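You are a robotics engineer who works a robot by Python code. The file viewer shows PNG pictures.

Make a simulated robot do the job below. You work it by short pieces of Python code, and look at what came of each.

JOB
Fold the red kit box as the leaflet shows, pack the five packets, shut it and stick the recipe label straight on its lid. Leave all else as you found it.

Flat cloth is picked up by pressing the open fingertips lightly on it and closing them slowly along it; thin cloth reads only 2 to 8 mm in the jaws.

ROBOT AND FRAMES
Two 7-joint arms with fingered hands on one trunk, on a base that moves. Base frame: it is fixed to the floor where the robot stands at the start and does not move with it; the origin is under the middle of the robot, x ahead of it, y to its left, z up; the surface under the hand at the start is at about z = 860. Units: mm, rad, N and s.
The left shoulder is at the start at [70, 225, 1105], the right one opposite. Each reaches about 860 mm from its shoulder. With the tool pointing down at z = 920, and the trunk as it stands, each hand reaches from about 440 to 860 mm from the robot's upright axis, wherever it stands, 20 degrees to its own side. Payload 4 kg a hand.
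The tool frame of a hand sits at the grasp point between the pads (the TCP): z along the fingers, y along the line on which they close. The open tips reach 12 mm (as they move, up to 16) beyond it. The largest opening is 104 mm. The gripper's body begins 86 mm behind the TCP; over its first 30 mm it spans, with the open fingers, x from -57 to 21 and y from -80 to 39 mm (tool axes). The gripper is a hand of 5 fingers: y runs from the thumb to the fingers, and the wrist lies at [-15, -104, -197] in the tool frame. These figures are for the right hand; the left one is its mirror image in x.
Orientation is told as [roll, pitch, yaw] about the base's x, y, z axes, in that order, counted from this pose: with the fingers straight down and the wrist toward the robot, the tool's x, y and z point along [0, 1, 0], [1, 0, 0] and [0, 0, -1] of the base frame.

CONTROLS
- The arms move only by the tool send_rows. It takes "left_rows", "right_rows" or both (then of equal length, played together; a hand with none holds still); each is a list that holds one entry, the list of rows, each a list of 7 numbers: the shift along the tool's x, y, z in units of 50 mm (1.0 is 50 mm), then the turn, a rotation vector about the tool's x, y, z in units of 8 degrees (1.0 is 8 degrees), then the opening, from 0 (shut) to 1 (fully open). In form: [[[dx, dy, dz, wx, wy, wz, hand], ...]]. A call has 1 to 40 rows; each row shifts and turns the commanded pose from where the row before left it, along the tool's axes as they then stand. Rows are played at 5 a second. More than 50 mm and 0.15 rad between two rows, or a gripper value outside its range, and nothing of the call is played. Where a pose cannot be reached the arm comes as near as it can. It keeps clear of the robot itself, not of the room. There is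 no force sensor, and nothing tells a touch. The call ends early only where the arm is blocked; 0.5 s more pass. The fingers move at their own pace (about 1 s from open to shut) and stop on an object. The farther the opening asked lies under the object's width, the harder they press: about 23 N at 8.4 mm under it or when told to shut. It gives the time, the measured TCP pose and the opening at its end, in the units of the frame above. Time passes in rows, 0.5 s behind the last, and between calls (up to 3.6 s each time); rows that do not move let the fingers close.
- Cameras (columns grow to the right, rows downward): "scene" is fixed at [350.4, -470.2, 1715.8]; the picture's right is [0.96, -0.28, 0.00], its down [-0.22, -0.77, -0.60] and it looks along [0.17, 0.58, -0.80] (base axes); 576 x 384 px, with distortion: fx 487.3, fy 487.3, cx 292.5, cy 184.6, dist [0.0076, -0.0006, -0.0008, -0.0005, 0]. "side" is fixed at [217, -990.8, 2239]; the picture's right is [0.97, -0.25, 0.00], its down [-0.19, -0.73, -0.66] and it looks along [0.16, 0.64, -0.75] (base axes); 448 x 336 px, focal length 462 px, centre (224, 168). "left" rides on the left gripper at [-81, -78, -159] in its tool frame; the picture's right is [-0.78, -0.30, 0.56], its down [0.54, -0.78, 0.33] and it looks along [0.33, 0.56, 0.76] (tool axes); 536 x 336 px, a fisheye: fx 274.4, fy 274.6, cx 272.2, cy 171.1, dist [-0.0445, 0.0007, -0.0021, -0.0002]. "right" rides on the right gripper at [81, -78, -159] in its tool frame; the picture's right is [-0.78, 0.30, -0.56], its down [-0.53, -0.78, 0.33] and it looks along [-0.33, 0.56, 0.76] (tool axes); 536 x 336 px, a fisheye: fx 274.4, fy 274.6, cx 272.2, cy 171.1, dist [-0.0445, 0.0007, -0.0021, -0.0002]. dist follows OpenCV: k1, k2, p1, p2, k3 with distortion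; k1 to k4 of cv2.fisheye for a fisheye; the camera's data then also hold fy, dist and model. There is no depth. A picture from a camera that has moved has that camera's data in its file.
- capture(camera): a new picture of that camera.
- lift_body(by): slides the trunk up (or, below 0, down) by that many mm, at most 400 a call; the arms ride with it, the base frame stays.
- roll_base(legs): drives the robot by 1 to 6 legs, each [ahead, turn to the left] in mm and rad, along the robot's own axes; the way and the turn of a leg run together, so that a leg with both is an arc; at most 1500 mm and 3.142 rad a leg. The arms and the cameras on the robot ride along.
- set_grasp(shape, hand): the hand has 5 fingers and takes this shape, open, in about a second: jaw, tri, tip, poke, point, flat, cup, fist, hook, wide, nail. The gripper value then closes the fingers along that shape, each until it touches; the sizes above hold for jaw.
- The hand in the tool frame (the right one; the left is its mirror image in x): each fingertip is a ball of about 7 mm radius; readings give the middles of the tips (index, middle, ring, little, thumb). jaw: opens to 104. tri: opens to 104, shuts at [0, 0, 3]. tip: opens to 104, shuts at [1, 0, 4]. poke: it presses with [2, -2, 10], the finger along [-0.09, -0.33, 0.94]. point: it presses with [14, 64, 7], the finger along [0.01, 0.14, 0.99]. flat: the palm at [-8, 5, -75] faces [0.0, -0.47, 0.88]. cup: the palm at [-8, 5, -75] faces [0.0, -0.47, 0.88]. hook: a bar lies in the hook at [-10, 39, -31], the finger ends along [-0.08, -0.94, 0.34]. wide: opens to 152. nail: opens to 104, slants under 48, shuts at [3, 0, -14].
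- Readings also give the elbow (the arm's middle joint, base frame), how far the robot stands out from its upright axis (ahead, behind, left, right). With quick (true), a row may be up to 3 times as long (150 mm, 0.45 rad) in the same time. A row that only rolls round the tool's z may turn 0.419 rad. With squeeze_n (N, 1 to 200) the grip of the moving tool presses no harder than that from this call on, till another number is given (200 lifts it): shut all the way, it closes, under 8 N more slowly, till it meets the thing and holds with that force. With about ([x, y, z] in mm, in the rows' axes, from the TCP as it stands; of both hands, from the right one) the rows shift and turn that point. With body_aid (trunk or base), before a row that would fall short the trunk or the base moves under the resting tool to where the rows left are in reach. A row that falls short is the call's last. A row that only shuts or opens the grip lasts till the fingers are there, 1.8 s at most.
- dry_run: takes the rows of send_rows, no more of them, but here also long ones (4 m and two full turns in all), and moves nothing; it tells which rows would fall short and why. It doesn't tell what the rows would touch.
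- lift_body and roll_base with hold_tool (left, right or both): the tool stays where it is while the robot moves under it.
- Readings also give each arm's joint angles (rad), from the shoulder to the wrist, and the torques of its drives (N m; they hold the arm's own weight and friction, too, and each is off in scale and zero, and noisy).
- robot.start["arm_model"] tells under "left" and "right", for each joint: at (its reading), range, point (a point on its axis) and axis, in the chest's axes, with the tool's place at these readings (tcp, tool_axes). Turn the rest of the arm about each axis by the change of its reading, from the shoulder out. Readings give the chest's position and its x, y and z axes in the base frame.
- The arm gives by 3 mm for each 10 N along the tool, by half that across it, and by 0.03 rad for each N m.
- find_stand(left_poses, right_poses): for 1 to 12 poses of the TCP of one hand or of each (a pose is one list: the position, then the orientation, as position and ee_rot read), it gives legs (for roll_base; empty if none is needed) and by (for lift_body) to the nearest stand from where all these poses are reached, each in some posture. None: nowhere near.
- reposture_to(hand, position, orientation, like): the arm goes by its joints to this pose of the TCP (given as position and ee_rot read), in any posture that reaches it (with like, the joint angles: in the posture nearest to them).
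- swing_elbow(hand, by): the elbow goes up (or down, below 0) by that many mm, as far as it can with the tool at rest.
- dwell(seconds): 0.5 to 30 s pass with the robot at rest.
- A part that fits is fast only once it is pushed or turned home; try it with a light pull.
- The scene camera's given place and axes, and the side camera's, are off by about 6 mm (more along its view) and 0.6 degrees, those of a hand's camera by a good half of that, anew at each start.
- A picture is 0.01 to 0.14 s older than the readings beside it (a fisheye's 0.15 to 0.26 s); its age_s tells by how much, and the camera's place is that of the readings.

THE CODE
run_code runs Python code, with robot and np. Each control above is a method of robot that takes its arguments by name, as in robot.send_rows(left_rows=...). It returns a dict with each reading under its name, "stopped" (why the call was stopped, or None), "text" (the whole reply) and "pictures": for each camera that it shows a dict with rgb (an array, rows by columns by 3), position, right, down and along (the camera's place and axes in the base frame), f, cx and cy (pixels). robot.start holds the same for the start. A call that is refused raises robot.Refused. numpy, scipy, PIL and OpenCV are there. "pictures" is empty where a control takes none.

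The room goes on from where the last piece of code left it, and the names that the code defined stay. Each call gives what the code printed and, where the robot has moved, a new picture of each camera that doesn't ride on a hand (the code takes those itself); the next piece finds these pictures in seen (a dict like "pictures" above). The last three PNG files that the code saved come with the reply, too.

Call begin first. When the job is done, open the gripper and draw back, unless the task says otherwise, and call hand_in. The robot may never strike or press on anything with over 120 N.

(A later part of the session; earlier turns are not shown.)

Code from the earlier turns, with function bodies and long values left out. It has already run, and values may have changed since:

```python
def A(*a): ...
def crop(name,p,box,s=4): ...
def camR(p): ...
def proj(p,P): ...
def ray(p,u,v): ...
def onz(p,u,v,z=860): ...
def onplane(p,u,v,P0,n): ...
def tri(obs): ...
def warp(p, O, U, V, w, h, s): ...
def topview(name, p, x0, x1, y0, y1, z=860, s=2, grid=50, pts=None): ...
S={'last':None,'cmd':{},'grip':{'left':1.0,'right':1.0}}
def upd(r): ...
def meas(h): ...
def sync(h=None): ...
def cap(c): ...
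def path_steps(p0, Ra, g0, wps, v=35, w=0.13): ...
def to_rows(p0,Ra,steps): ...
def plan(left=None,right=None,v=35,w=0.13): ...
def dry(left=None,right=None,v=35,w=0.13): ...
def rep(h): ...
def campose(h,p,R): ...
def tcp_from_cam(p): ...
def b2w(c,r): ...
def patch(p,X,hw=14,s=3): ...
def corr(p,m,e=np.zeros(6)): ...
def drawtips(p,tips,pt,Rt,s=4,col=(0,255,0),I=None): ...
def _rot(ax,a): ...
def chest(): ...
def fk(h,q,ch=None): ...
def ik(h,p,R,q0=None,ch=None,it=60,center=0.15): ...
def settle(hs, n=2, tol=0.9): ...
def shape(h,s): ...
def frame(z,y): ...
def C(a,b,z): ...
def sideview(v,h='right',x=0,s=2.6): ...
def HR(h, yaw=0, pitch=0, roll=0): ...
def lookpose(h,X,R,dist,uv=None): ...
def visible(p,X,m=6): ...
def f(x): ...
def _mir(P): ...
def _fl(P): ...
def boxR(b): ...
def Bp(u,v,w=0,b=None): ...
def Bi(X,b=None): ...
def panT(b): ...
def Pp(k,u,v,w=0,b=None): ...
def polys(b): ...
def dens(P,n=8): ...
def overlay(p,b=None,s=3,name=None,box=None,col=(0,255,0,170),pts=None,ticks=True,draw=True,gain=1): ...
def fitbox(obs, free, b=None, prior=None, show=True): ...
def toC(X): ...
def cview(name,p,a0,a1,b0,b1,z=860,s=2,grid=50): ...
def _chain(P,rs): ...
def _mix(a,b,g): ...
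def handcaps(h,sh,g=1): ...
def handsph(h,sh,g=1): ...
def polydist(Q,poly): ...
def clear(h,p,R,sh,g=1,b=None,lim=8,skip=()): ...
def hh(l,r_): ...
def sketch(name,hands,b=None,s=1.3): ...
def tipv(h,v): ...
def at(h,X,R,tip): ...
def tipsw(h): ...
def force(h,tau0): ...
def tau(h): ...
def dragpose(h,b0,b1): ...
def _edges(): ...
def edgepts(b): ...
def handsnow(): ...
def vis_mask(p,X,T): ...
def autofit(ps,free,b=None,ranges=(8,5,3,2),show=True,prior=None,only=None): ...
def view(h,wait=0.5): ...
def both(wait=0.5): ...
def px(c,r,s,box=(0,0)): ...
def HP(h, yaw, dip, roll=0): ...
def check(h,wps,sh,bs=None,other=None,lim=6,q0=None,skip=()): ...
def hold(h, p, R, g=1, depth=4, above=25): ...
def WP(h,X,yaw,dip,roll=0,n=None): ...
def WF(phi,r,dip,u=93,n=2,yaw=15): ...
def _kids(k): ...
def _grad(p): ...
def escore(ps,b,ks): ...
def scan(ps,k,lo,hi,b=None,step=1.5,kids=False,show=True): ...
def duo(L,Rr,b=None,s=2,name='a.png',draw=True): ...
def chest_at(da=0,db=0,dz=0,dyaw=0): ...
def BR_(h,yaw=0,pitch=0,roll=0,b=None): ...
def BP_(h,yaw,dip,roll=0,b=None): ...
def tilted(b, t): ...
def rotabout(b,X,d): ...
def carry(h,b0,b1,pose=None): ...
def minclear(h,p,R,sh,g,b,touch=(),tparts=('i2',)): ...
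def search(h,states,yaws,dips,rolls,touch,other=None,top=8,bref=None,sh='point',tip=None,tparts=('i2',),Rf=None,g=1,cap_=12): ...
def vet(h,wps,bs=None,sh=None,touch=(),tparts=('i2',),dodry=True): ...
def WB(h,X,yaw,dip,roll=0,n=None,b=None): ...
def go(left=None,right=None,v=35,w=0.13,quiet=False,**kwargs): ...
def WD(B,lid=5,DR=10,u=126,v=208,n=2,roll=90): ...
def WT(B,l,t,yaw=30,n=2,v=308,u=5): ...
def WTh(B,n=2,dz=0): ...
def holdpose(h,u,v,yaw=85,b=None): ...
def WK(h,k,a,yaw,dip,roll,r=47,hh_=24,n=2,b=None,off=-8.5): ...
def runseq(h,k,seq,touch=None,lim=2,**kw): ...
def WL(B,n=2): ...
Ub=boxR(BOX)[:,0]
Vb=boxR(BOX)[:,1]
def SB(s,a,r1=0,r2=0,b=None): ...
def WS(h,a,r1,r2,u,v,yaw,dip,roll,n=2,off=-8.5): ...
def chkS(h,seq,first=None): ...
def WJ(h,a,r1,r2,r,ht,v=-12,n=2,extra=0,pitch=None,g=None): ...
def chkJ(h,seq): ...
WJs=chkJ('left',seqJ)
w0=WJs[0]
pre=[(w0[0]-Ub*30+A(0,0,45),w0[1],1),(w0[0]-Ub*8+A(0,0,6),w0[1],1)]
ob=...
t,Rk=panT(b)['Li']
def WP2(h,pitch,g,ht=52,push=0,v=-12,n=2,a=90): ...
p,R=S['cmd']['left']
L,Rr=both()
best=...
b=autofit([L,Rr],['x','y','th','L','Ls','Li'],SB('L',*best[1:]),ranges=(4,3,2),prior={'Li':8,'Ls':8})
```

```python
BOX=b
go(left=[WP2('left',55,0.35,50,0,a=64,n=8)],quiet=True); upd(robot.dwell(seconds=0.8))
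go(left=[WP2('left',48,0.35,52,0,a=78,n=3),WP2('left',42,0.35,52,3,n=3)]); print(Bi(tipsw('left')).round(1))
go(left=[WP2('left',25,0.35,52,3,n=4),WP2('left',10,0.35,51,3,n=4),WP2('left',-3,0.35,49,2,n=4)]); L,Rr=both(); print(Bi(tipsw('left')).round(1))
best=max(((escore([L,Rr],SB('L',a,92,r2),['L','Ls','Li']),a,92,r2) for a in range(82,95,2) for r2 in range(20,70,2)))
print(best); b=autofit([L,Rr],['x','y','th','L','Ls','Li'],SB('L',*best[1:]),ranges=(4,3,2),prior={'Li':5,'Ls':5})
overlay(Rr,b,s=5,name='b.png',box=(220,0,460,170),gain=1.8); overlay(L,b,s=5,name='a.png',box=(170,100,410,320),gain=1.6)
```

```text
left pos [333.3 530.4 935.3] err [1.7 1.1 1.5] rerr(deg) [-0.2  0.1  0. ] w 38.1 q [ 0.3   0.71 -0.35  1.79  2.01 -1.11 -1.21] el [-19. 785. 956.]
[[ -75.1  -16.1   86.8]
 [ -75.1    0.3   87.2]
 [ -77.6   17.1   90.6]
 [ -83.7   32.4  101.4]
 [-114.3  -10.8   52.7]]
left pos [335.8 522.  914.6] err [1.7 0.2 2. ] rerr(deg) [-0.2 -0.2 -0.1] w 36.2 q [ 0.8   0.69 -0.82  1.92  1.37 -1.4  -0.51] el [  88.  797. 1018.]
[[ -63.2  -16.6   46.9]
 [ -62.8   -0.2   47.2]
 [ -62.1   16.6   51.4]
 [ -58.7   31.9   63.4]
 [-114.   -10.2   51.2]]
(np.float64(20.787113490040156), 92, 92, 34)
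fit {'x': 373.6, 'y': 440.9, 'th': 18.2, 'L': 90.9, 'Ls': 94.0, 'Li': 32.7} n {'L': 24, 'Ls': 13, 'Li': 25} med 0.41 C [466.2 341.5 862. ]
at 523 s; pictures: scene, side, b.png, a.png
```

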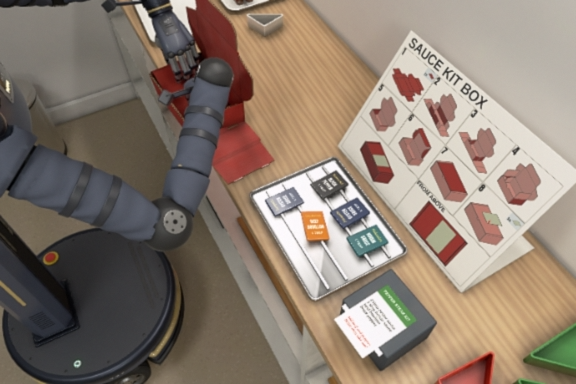

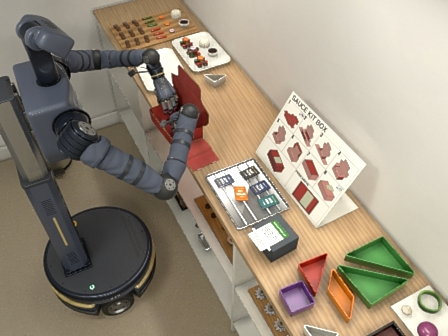

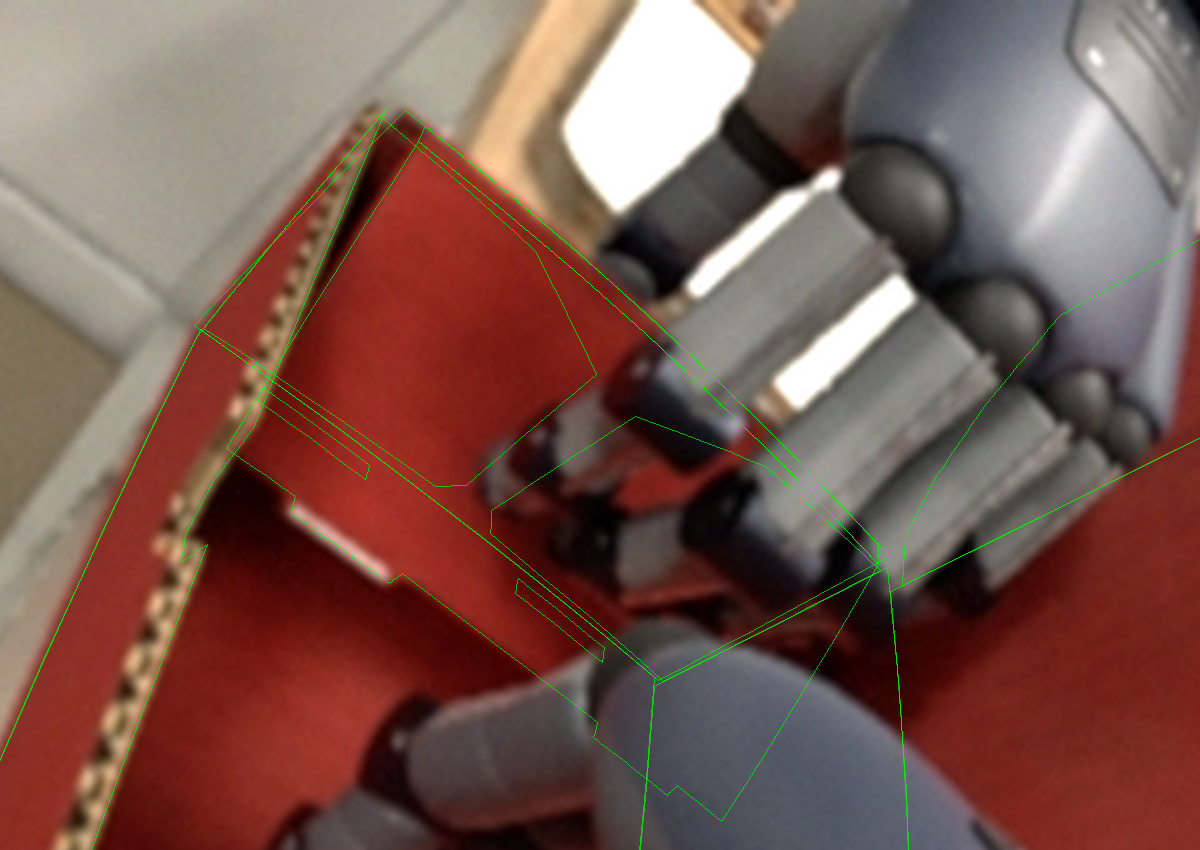

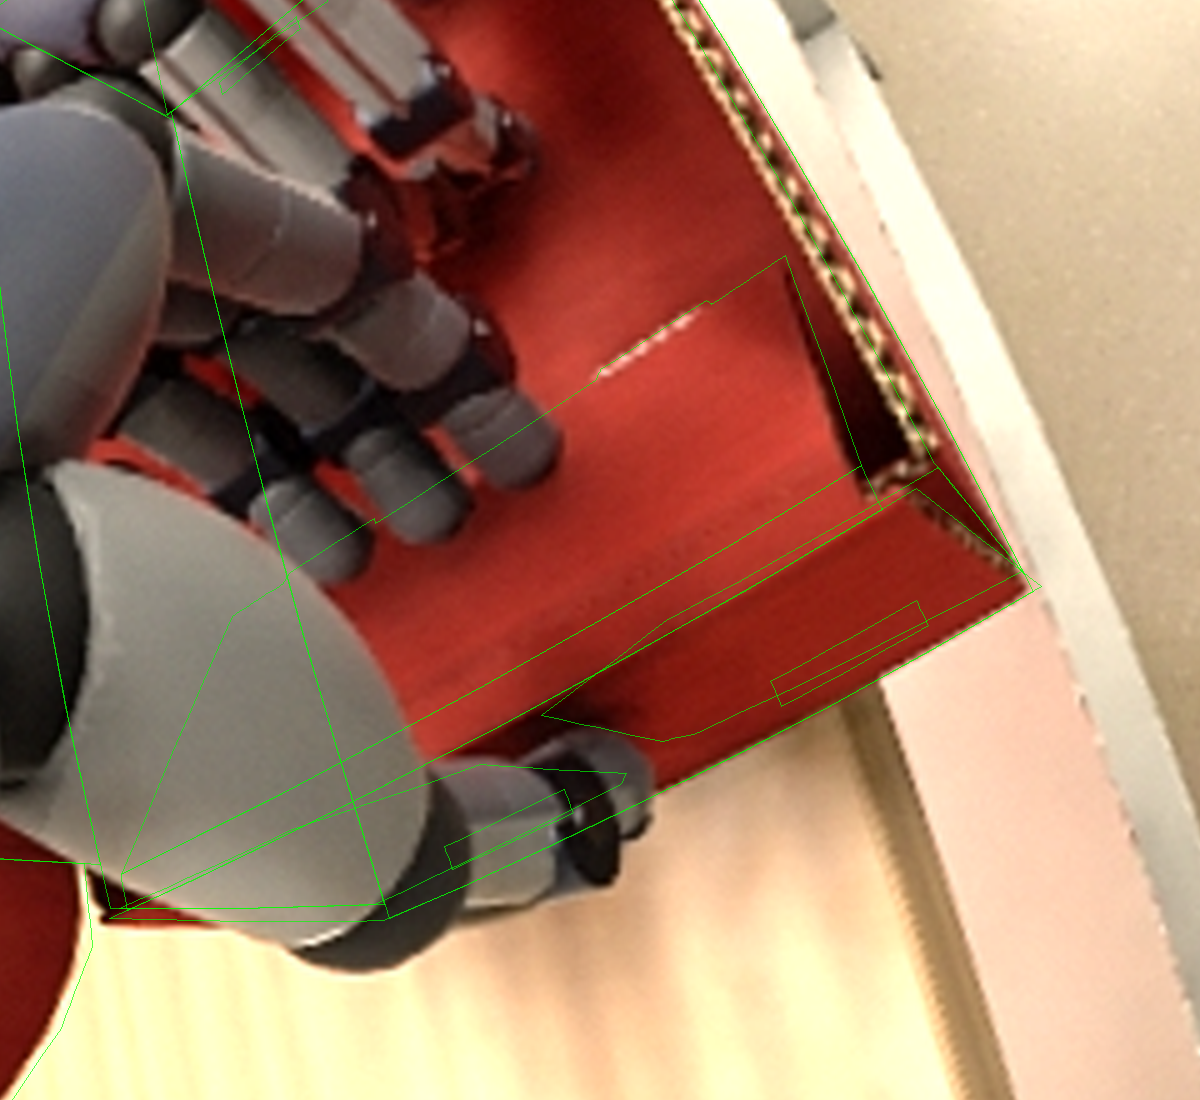

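```python
BOX=b
def stepJ(h,pitch,g,ht,push=2):
    p,R=S['cmd'][h]; w=WP2(h,pitch,g,ht,push,n=2)
    go(**{h:[(p,R,g,1),w]},quiet=True); upd(robot.dwell(seconds=0.5))
    print(g,S['last'][h+'_gripper_width'],Bi(tipsw(h))[[0,1,4]].round(1).tolist())
go(left=[WP2('left',-4,0.35,43,2,n=3)],quiet=True)
stepJ('left',-4,0.28,39); stepJ('left',-4,0.2,36); stepJ('left',-3,0.13,34)
L,Rr=both()
best=max(((escore([L,Rr],SB('L',90,92,r2),['L','Ls','Li']),90,92,r2) for r2 in range(50,92,2)))
print(best); b=autofit([L,Rr],['x','y','th','L','Ls','Li'],SB('L',*best[1:]),ranges=(3,2),prior={'Li':5,'Ls':5})
overlay(Rr,b,s=5,name='b.png',box=(220,0,460,170),gain=2.2); overlay(L,b,s=5,name='a.png',box=(170,100,410,320),gain=1.6)
```

```text
0.28 27.9 [[-72.3, -17.1, 39.2], [-70.4, 0.5, 38.8], [-113.9, -11.5, 43.2]]
0.2 22.0 [[-80.7, -17.4, 37.2], [-79.8, 0.1, 37.3], [-114.2, -10.3, 40.4]]
0.13 17.9 [[-85.4, -18.2, 34.6], [-83.9, -0.7, 35.1], [-114.2, -12.1, 38.5]]
(np.float64(11.260902387526619), 90, 92, 64)
fit {'x': 374.0, 'y': 440.3, 'th': 18.3, 'L': 89.5, 'Ls': 92.8, 'Li': 65.7} n {'L': 22, 'Ls': 12, 'Li': 23} med 0.29 C [466.4 340.8 862. ]
at 531 s; pictures: scene, side, b.png, a.png
```

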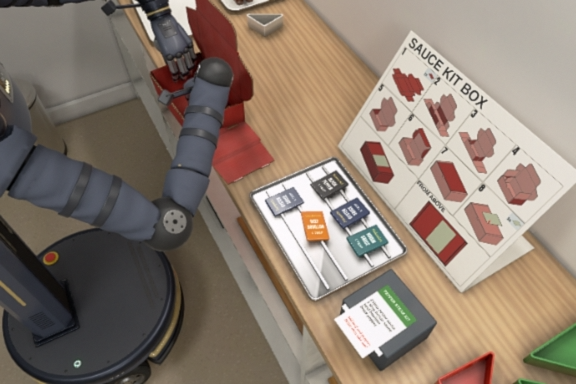

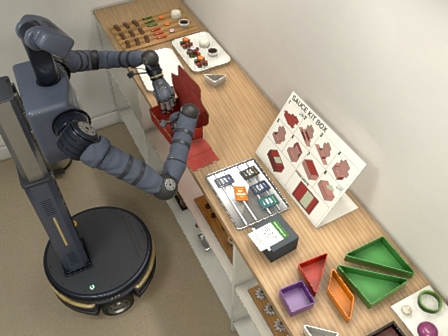

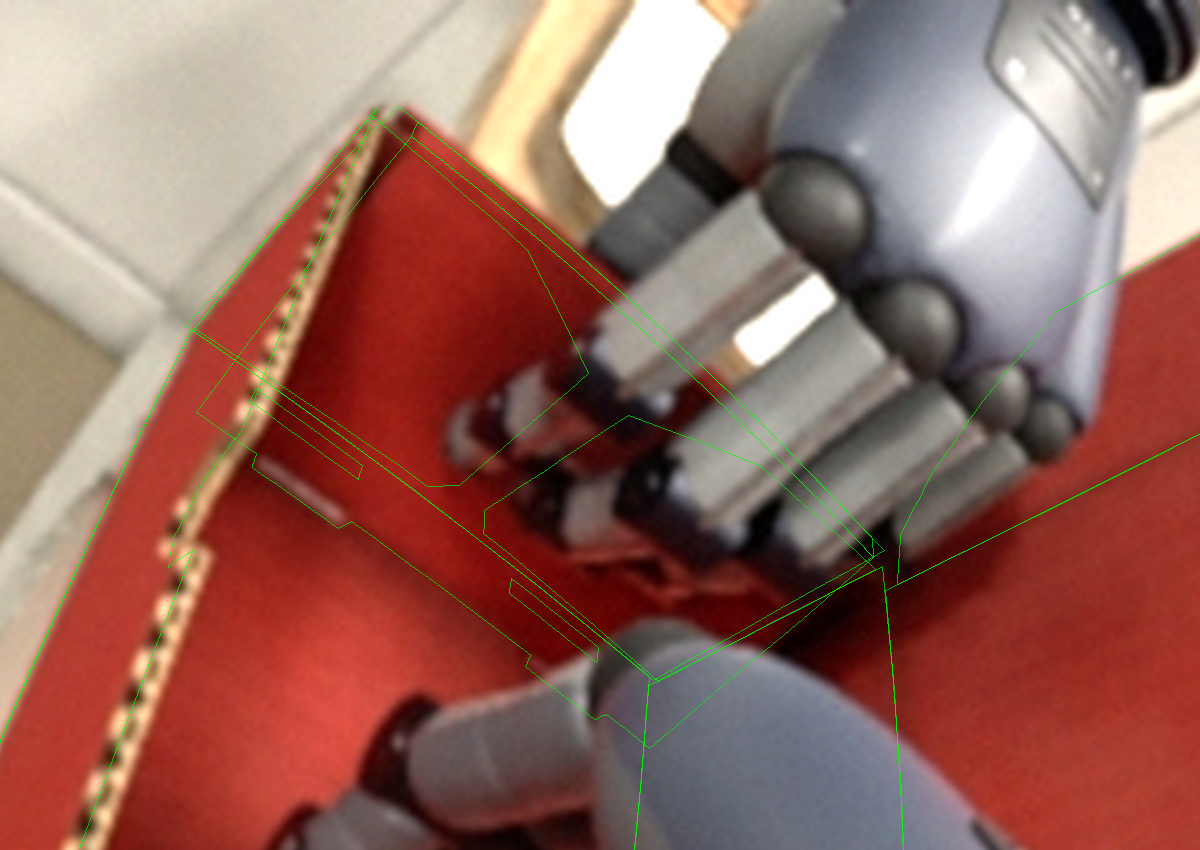

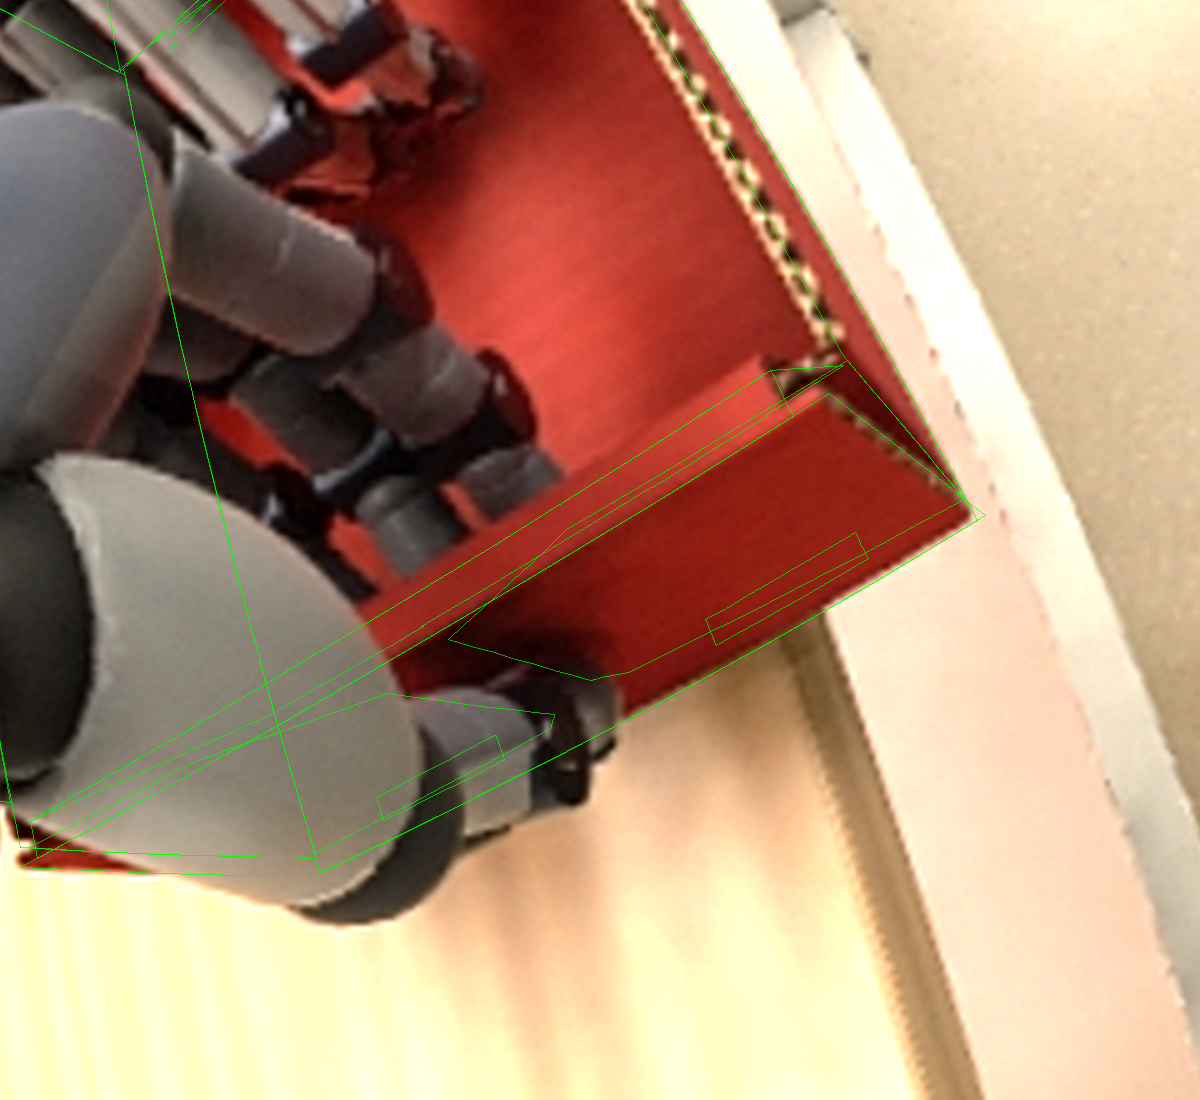

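```python
BOX=b
stepJ('left',-2,0.07,29,1); stepJ('left',0,0.0,27,-2); upd(robot.dwell(seconds=1))
L,Rr=both(); print(S['last']['left_gripper_width'])
best=max(((escore([L,Rr],SB('L',90,92,r2),['L','Ls','Li']),90,92,r2) for r2 in range(66,94,2)))
print(best); b=autofit([L,Rr],['x','y','th','L','Ls','Li'],SB('L',*best[1:]),ranges=(3,2),prior={'Li':5,'Ls':5})
overlay(Rr,b,s=5,name='b.png',box=(220,0,460,170),gain=2.2,draw=False); overlay(Rr,b,s=5,name='c.png',box=(220,0,460,170),gain=2.2); overlay(L,b,s=5,name='a.png',box=(170,100,410,320),gain=1.6)
```

```text
0.07 16.2 [[-85.1, -16.8, 35.6], [-85.9, -0.1, 36.0], [-113.6, -10.8, 37.3]]
0.0 15.4 [[-88.3, -17.3, 37.7], [-87.8, -0.7, 37.8], [-115.3, -11.9, 39.5]]
15.4
(np.float64(12.279972560236079), 90, 92, 72)
fit {'x': 374.0, 'y': 440.4, 'th': 18.3, 'L': 88.8, 'Ls': 73.9, 'Li': 84.3} n {'L': 23, 'Ls': 4, 'Li': 28} med 0.5 C [466.5 340.9 862. ]
at 536 s; pictures: scene, side, b.png, c.png, a.png
```

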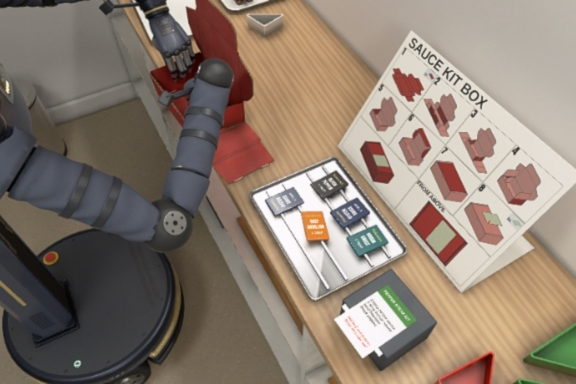

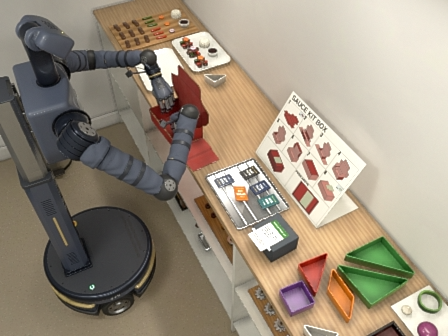

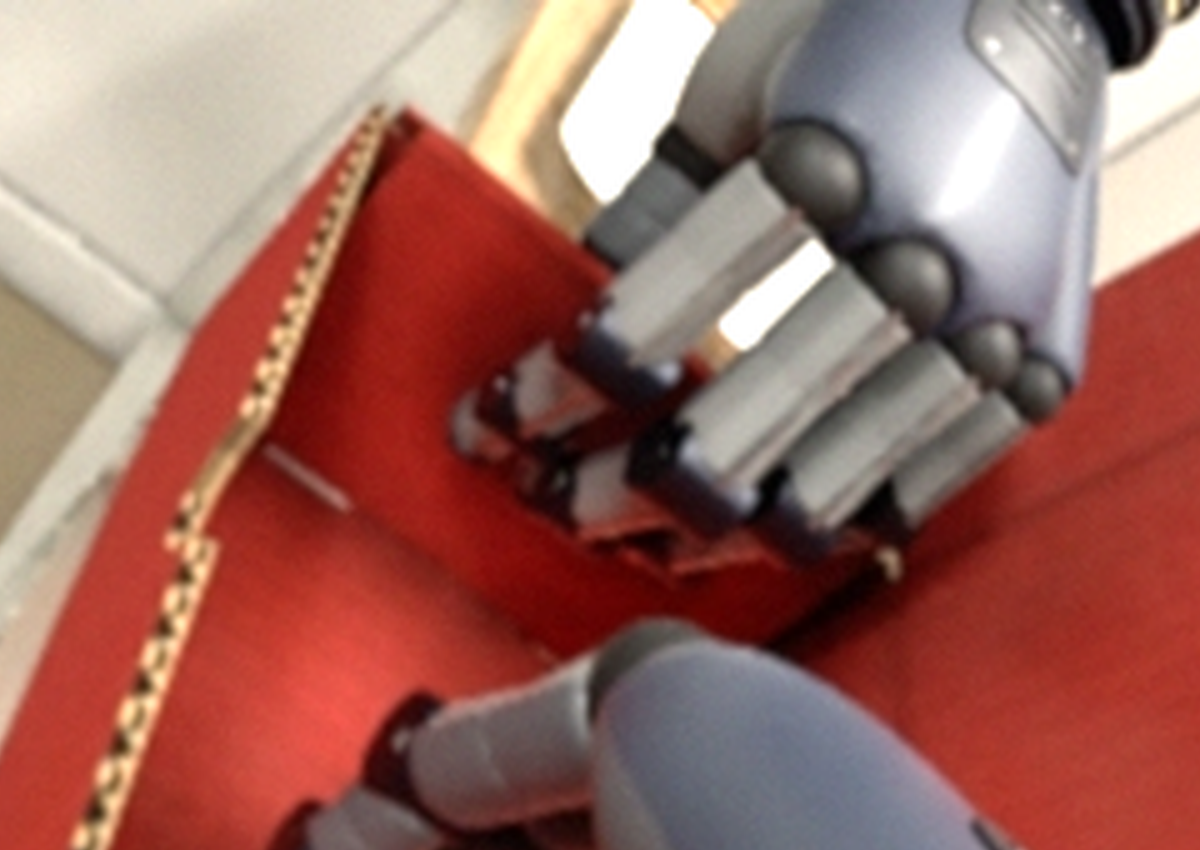

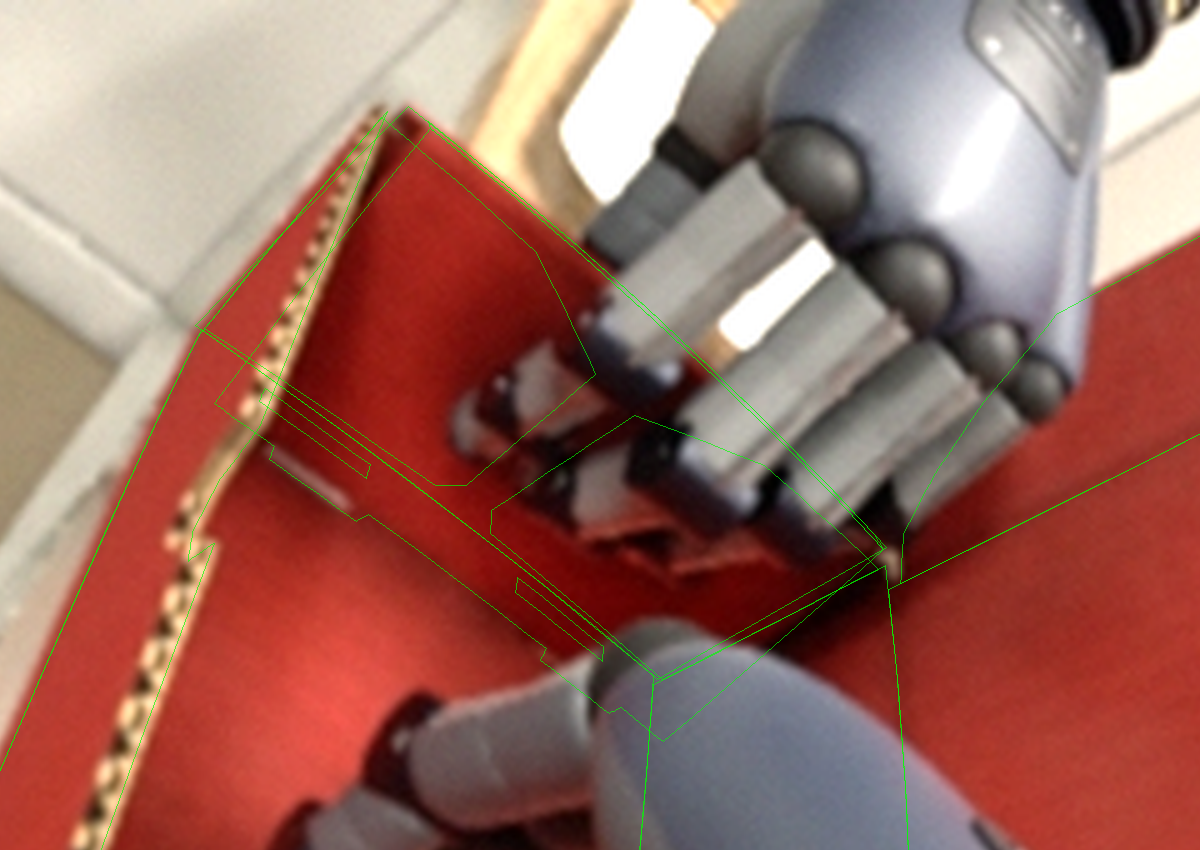

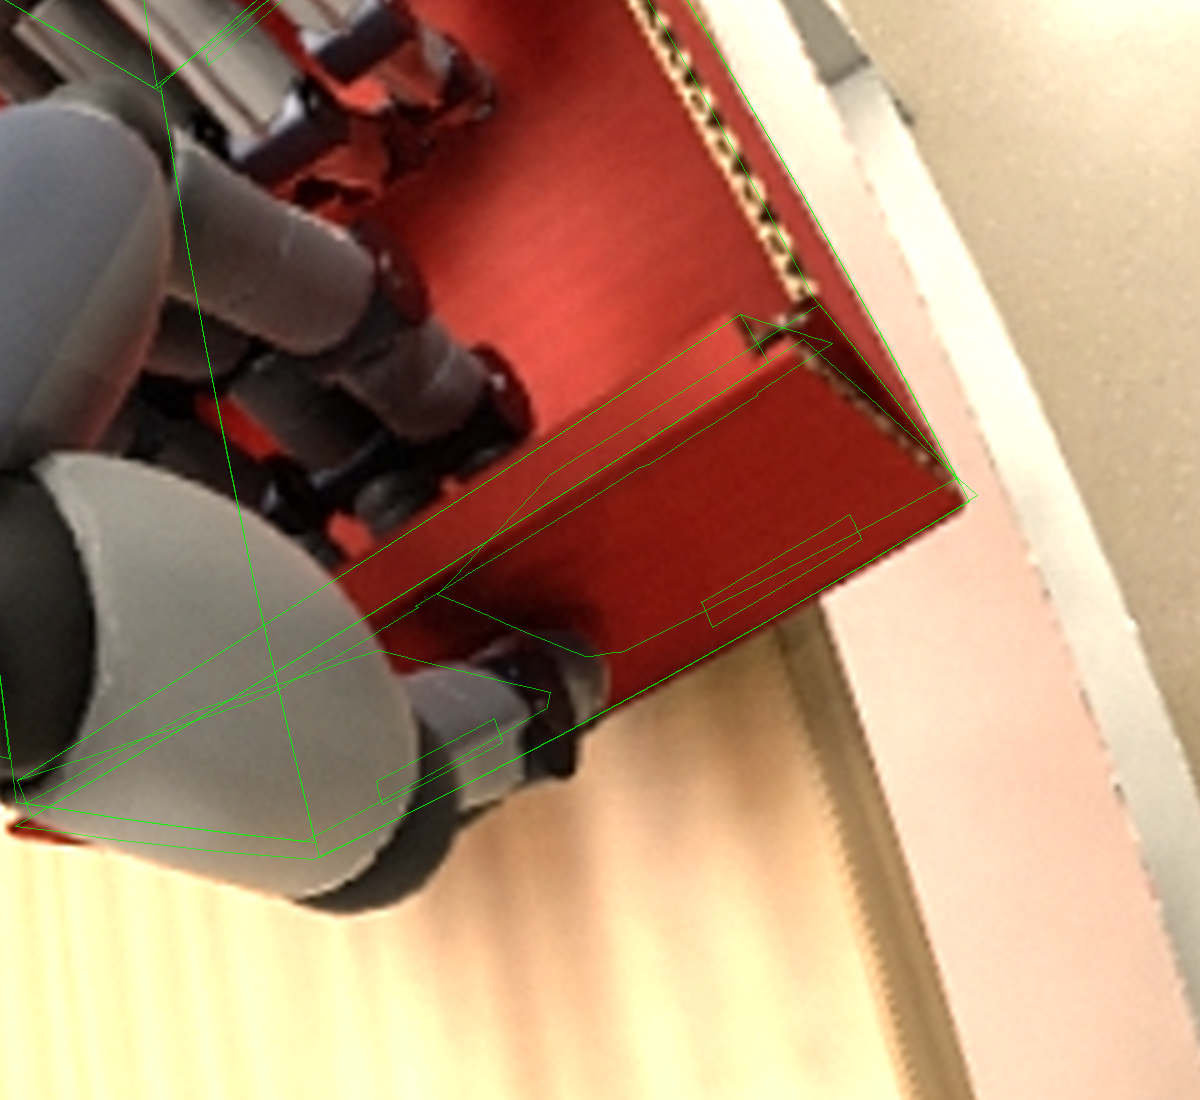

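```python
for w_ in (1,3,5): print(Bi(onplane(Rr,*px(308,482,5,(220,0)),Bp(0,0,w_),A(0,0,1))).round(1))
BOX.update(L=90,Ls=90,Li=68)
w=WP2('left',0,0.07,37,0); go(left=(w[0],w[1],0,2),quiet=True)
w=WP2('left',0,0.24,37,1); go(left=(w[0],w[1],0.24,4),quiet=True); upd(robot.dwell(seconds=0.5)); print(S['last']['left_gripper_width'],Bi(tipsw('left'))[[0,1,4]].round(1).tolist())
go(left=[WP2('left',0,0.3,26,1,n=3),WP2('left',0,0.34,15,1,n=3)],quiet=True); settle('left'); L,Rr=both(); print(S['last']['left_gripper_width'],Bi(tipsw('left'))[[0,1,4]].round(1).tolist())
overlay(Rr,s=5,name='a.png',box=(220,0,460,170),gain=2.2,draw=False)
stepJ('left',0,0.24,15,1); stepJ('left',1,0.15,15,0); stepJ('left',2,0.06,15,0); stepJ('left',2,0.0,15,-3); upd(robot.dwell(seconds=1))
L,Rr=both(); print(S['last']['left_gripper_width'])
overlay(Rr,s=5,name='b.png',box=(220,0,460,170),gain=2.2,draw=False); overlay(L,s=5,name='c.png',box=(170,100,410,320),gain=1.6,draw=False)
```

```text
[-86.8 -34.2   1. ]
[-84.4 -35.    3. ]
[-82.  -35.9   5. ]
26.2 [[-77.5, -17.4, 38.3], [-76.0, -0.4, 38.5], [-117.2, -11.4, 38.8]]
37.5 [[-63.8, -17.0, 15.3], [-64.8, 0.4, 15.7], [-115.6, -10.2, 16.2]]
0.24 23.5 [[-73.2, -17.5, 15.9], [-73.1, 0.6, 15.5], [-114.1, -10.9, 15.5]]
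0.15 15.2 [[-84.0, -17.4, 15.9], [-83.2, -0.2, 16.4], [-114.8, -10.2, 16.9]]
0.06 7.9 [[-91.3, -16.5, 16.5], [-90.3, 0.6, 18.5], [-109.9, -10.6, 17.1]]
0.0 6.2 [[-96.1, -18.5, 16.1], [-95.4, -1.7, 17.4], [-113.8, -13.0, 18.3]]
6.0
at 552 s; pictures: scene, side, a.png, b.png, c.png
```

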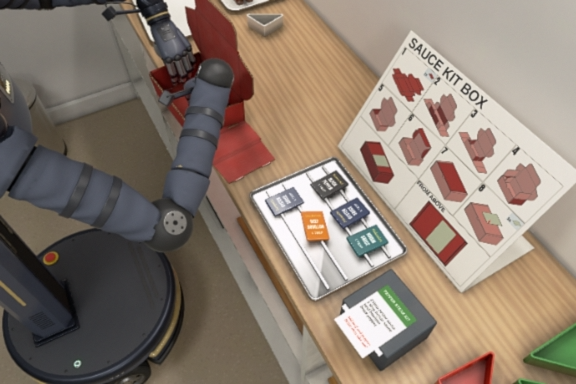

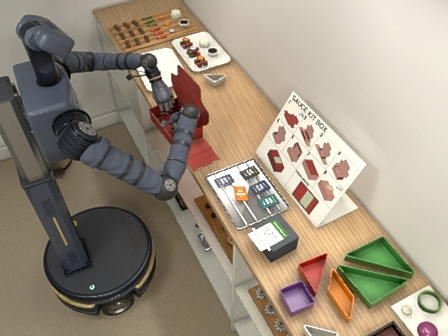

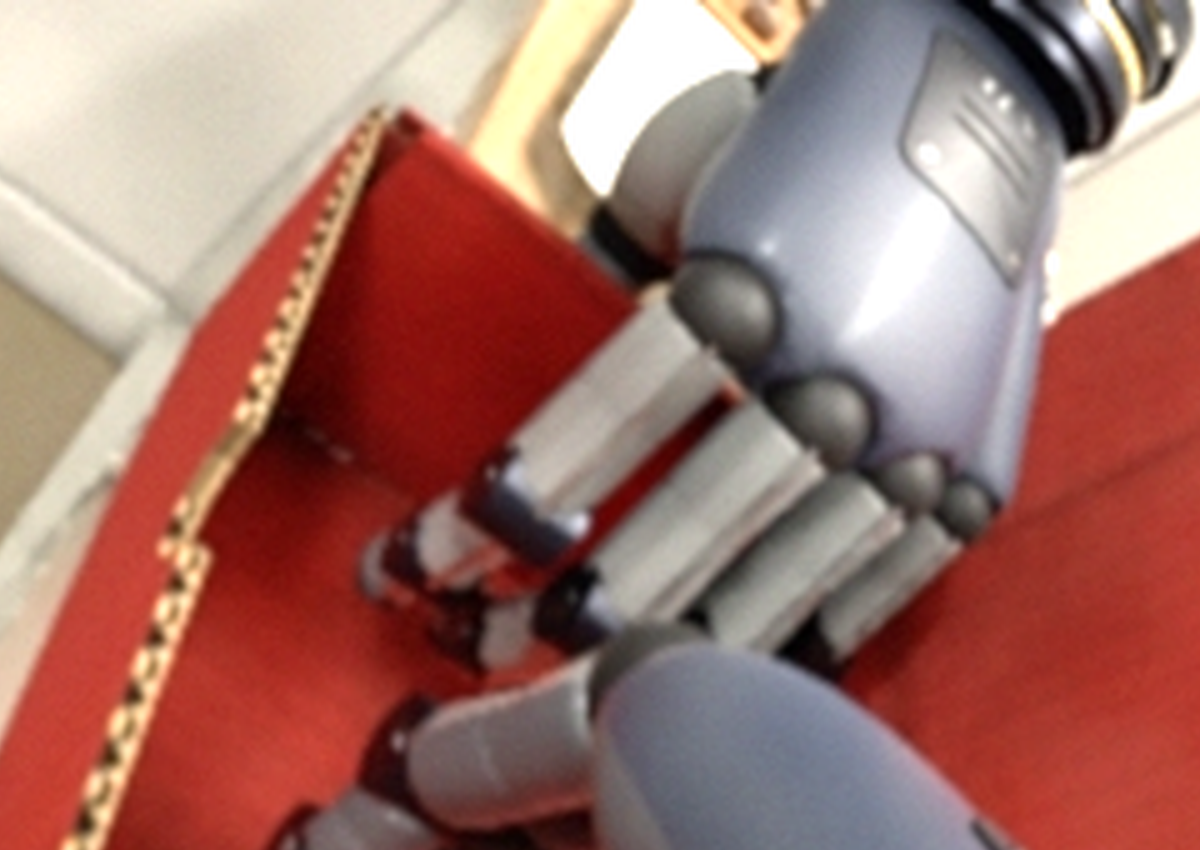

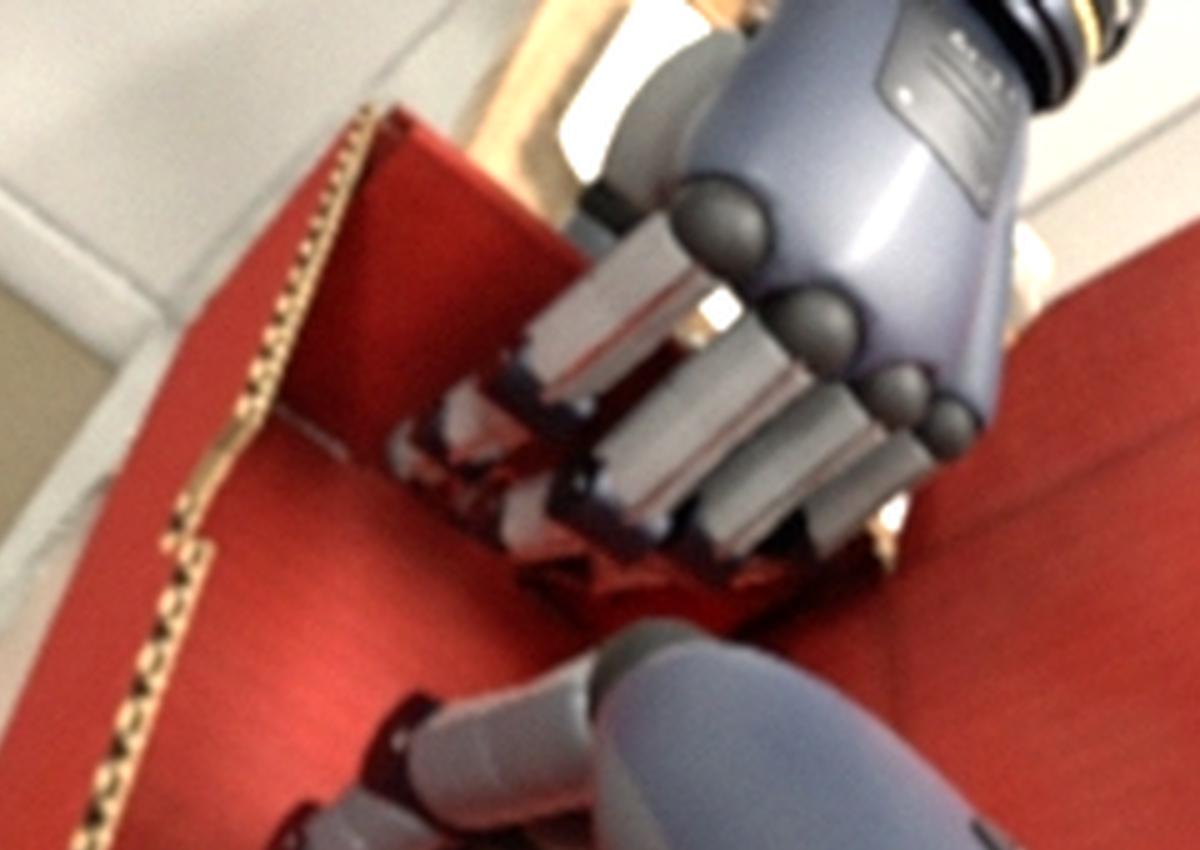

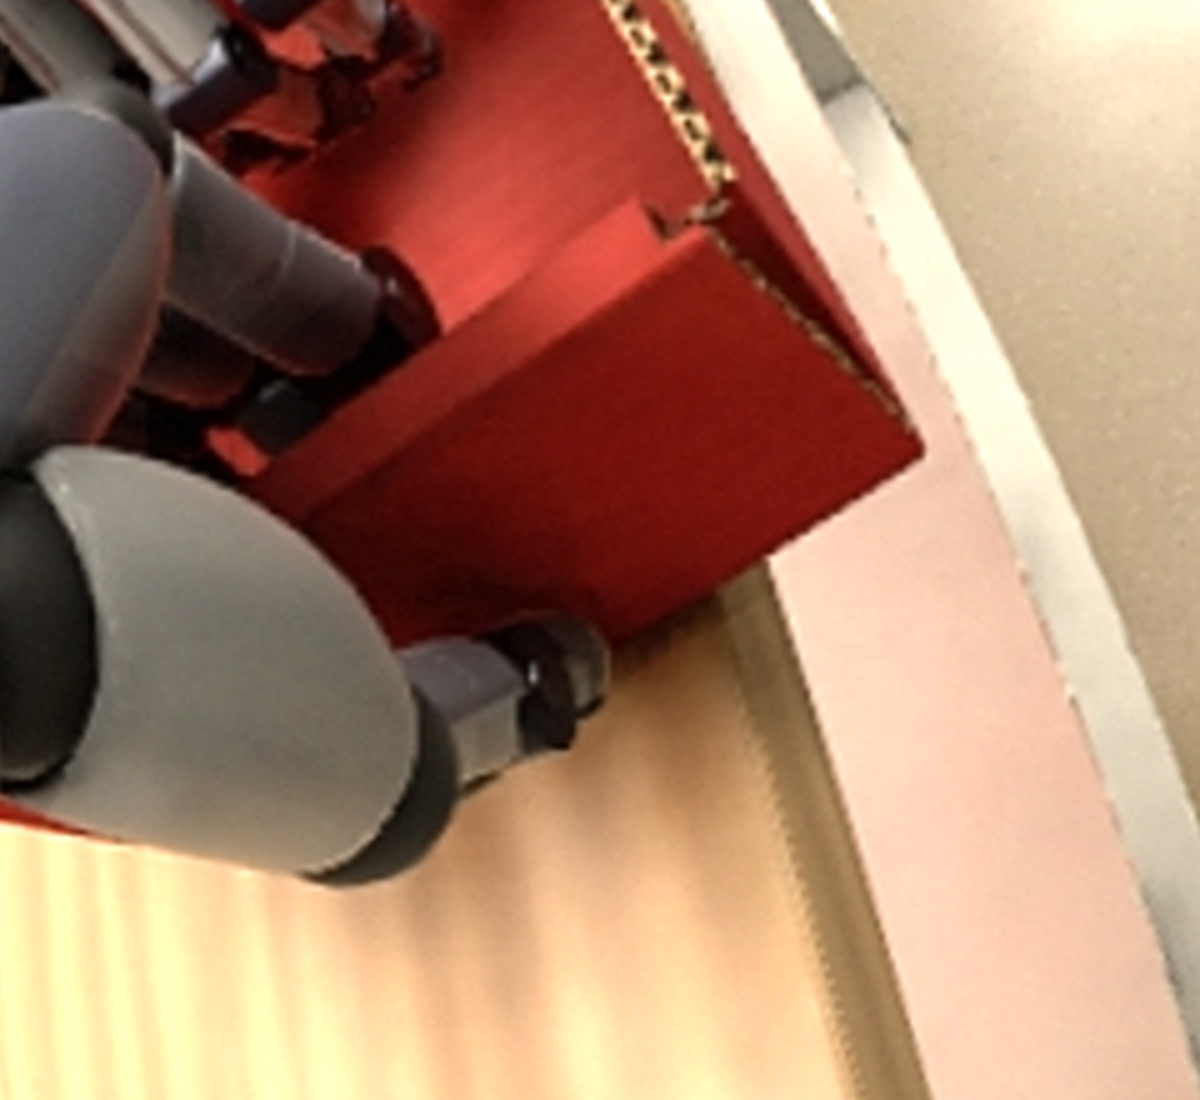

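```python
p,R=S['cmd']['left']; go(left=[(p-A(0,0,1),R,0.1,2),(p,R,0.3,3)],quiet=True); upd(robot.dwell(seconds=0.5))
go(left=[(p+A(0,0,75),R,0.35,5),(p+A(0,0,95)-Ub*50-Vb*10,BR_('left',80,10),0.6,4)]); L,Rr=both()
BOX=autofit([L,Rr],['x','y','th','L','F','B'],SB('L',90,90,90),ranges=(5,3,2))
overlay(Rr,s=5,name='b.png',box=(220,0,460,170),gain=2.2,draw=False); overlay(Rr,s=5,name='c.png',box=(220,0,460,170),gain=2.2); duo(L,Rr,s=1.7)
```

```text
left pos [304.9 585.3 976.8] err [ 2.4 -1.6  1.5] rerr(deg) [-0.2 -0.  -0.1] w 61.7 q [ 0.61  1.   -0.52  2.08  1.63 -1.21 -0.52] el [  -1.  852. 1050.]
fit {'x': 373.5, 'y': 441.6, 'th': 18.9, 'L': 88.9, 'F': 87.7, 'B': 88.2} n {'L': 28, 'F': 117, 'B': 8} med 0.4 C [466.3 342.2 862. ]
at 557 s; pictures: scene, side, b.png, c.png, a.png
```

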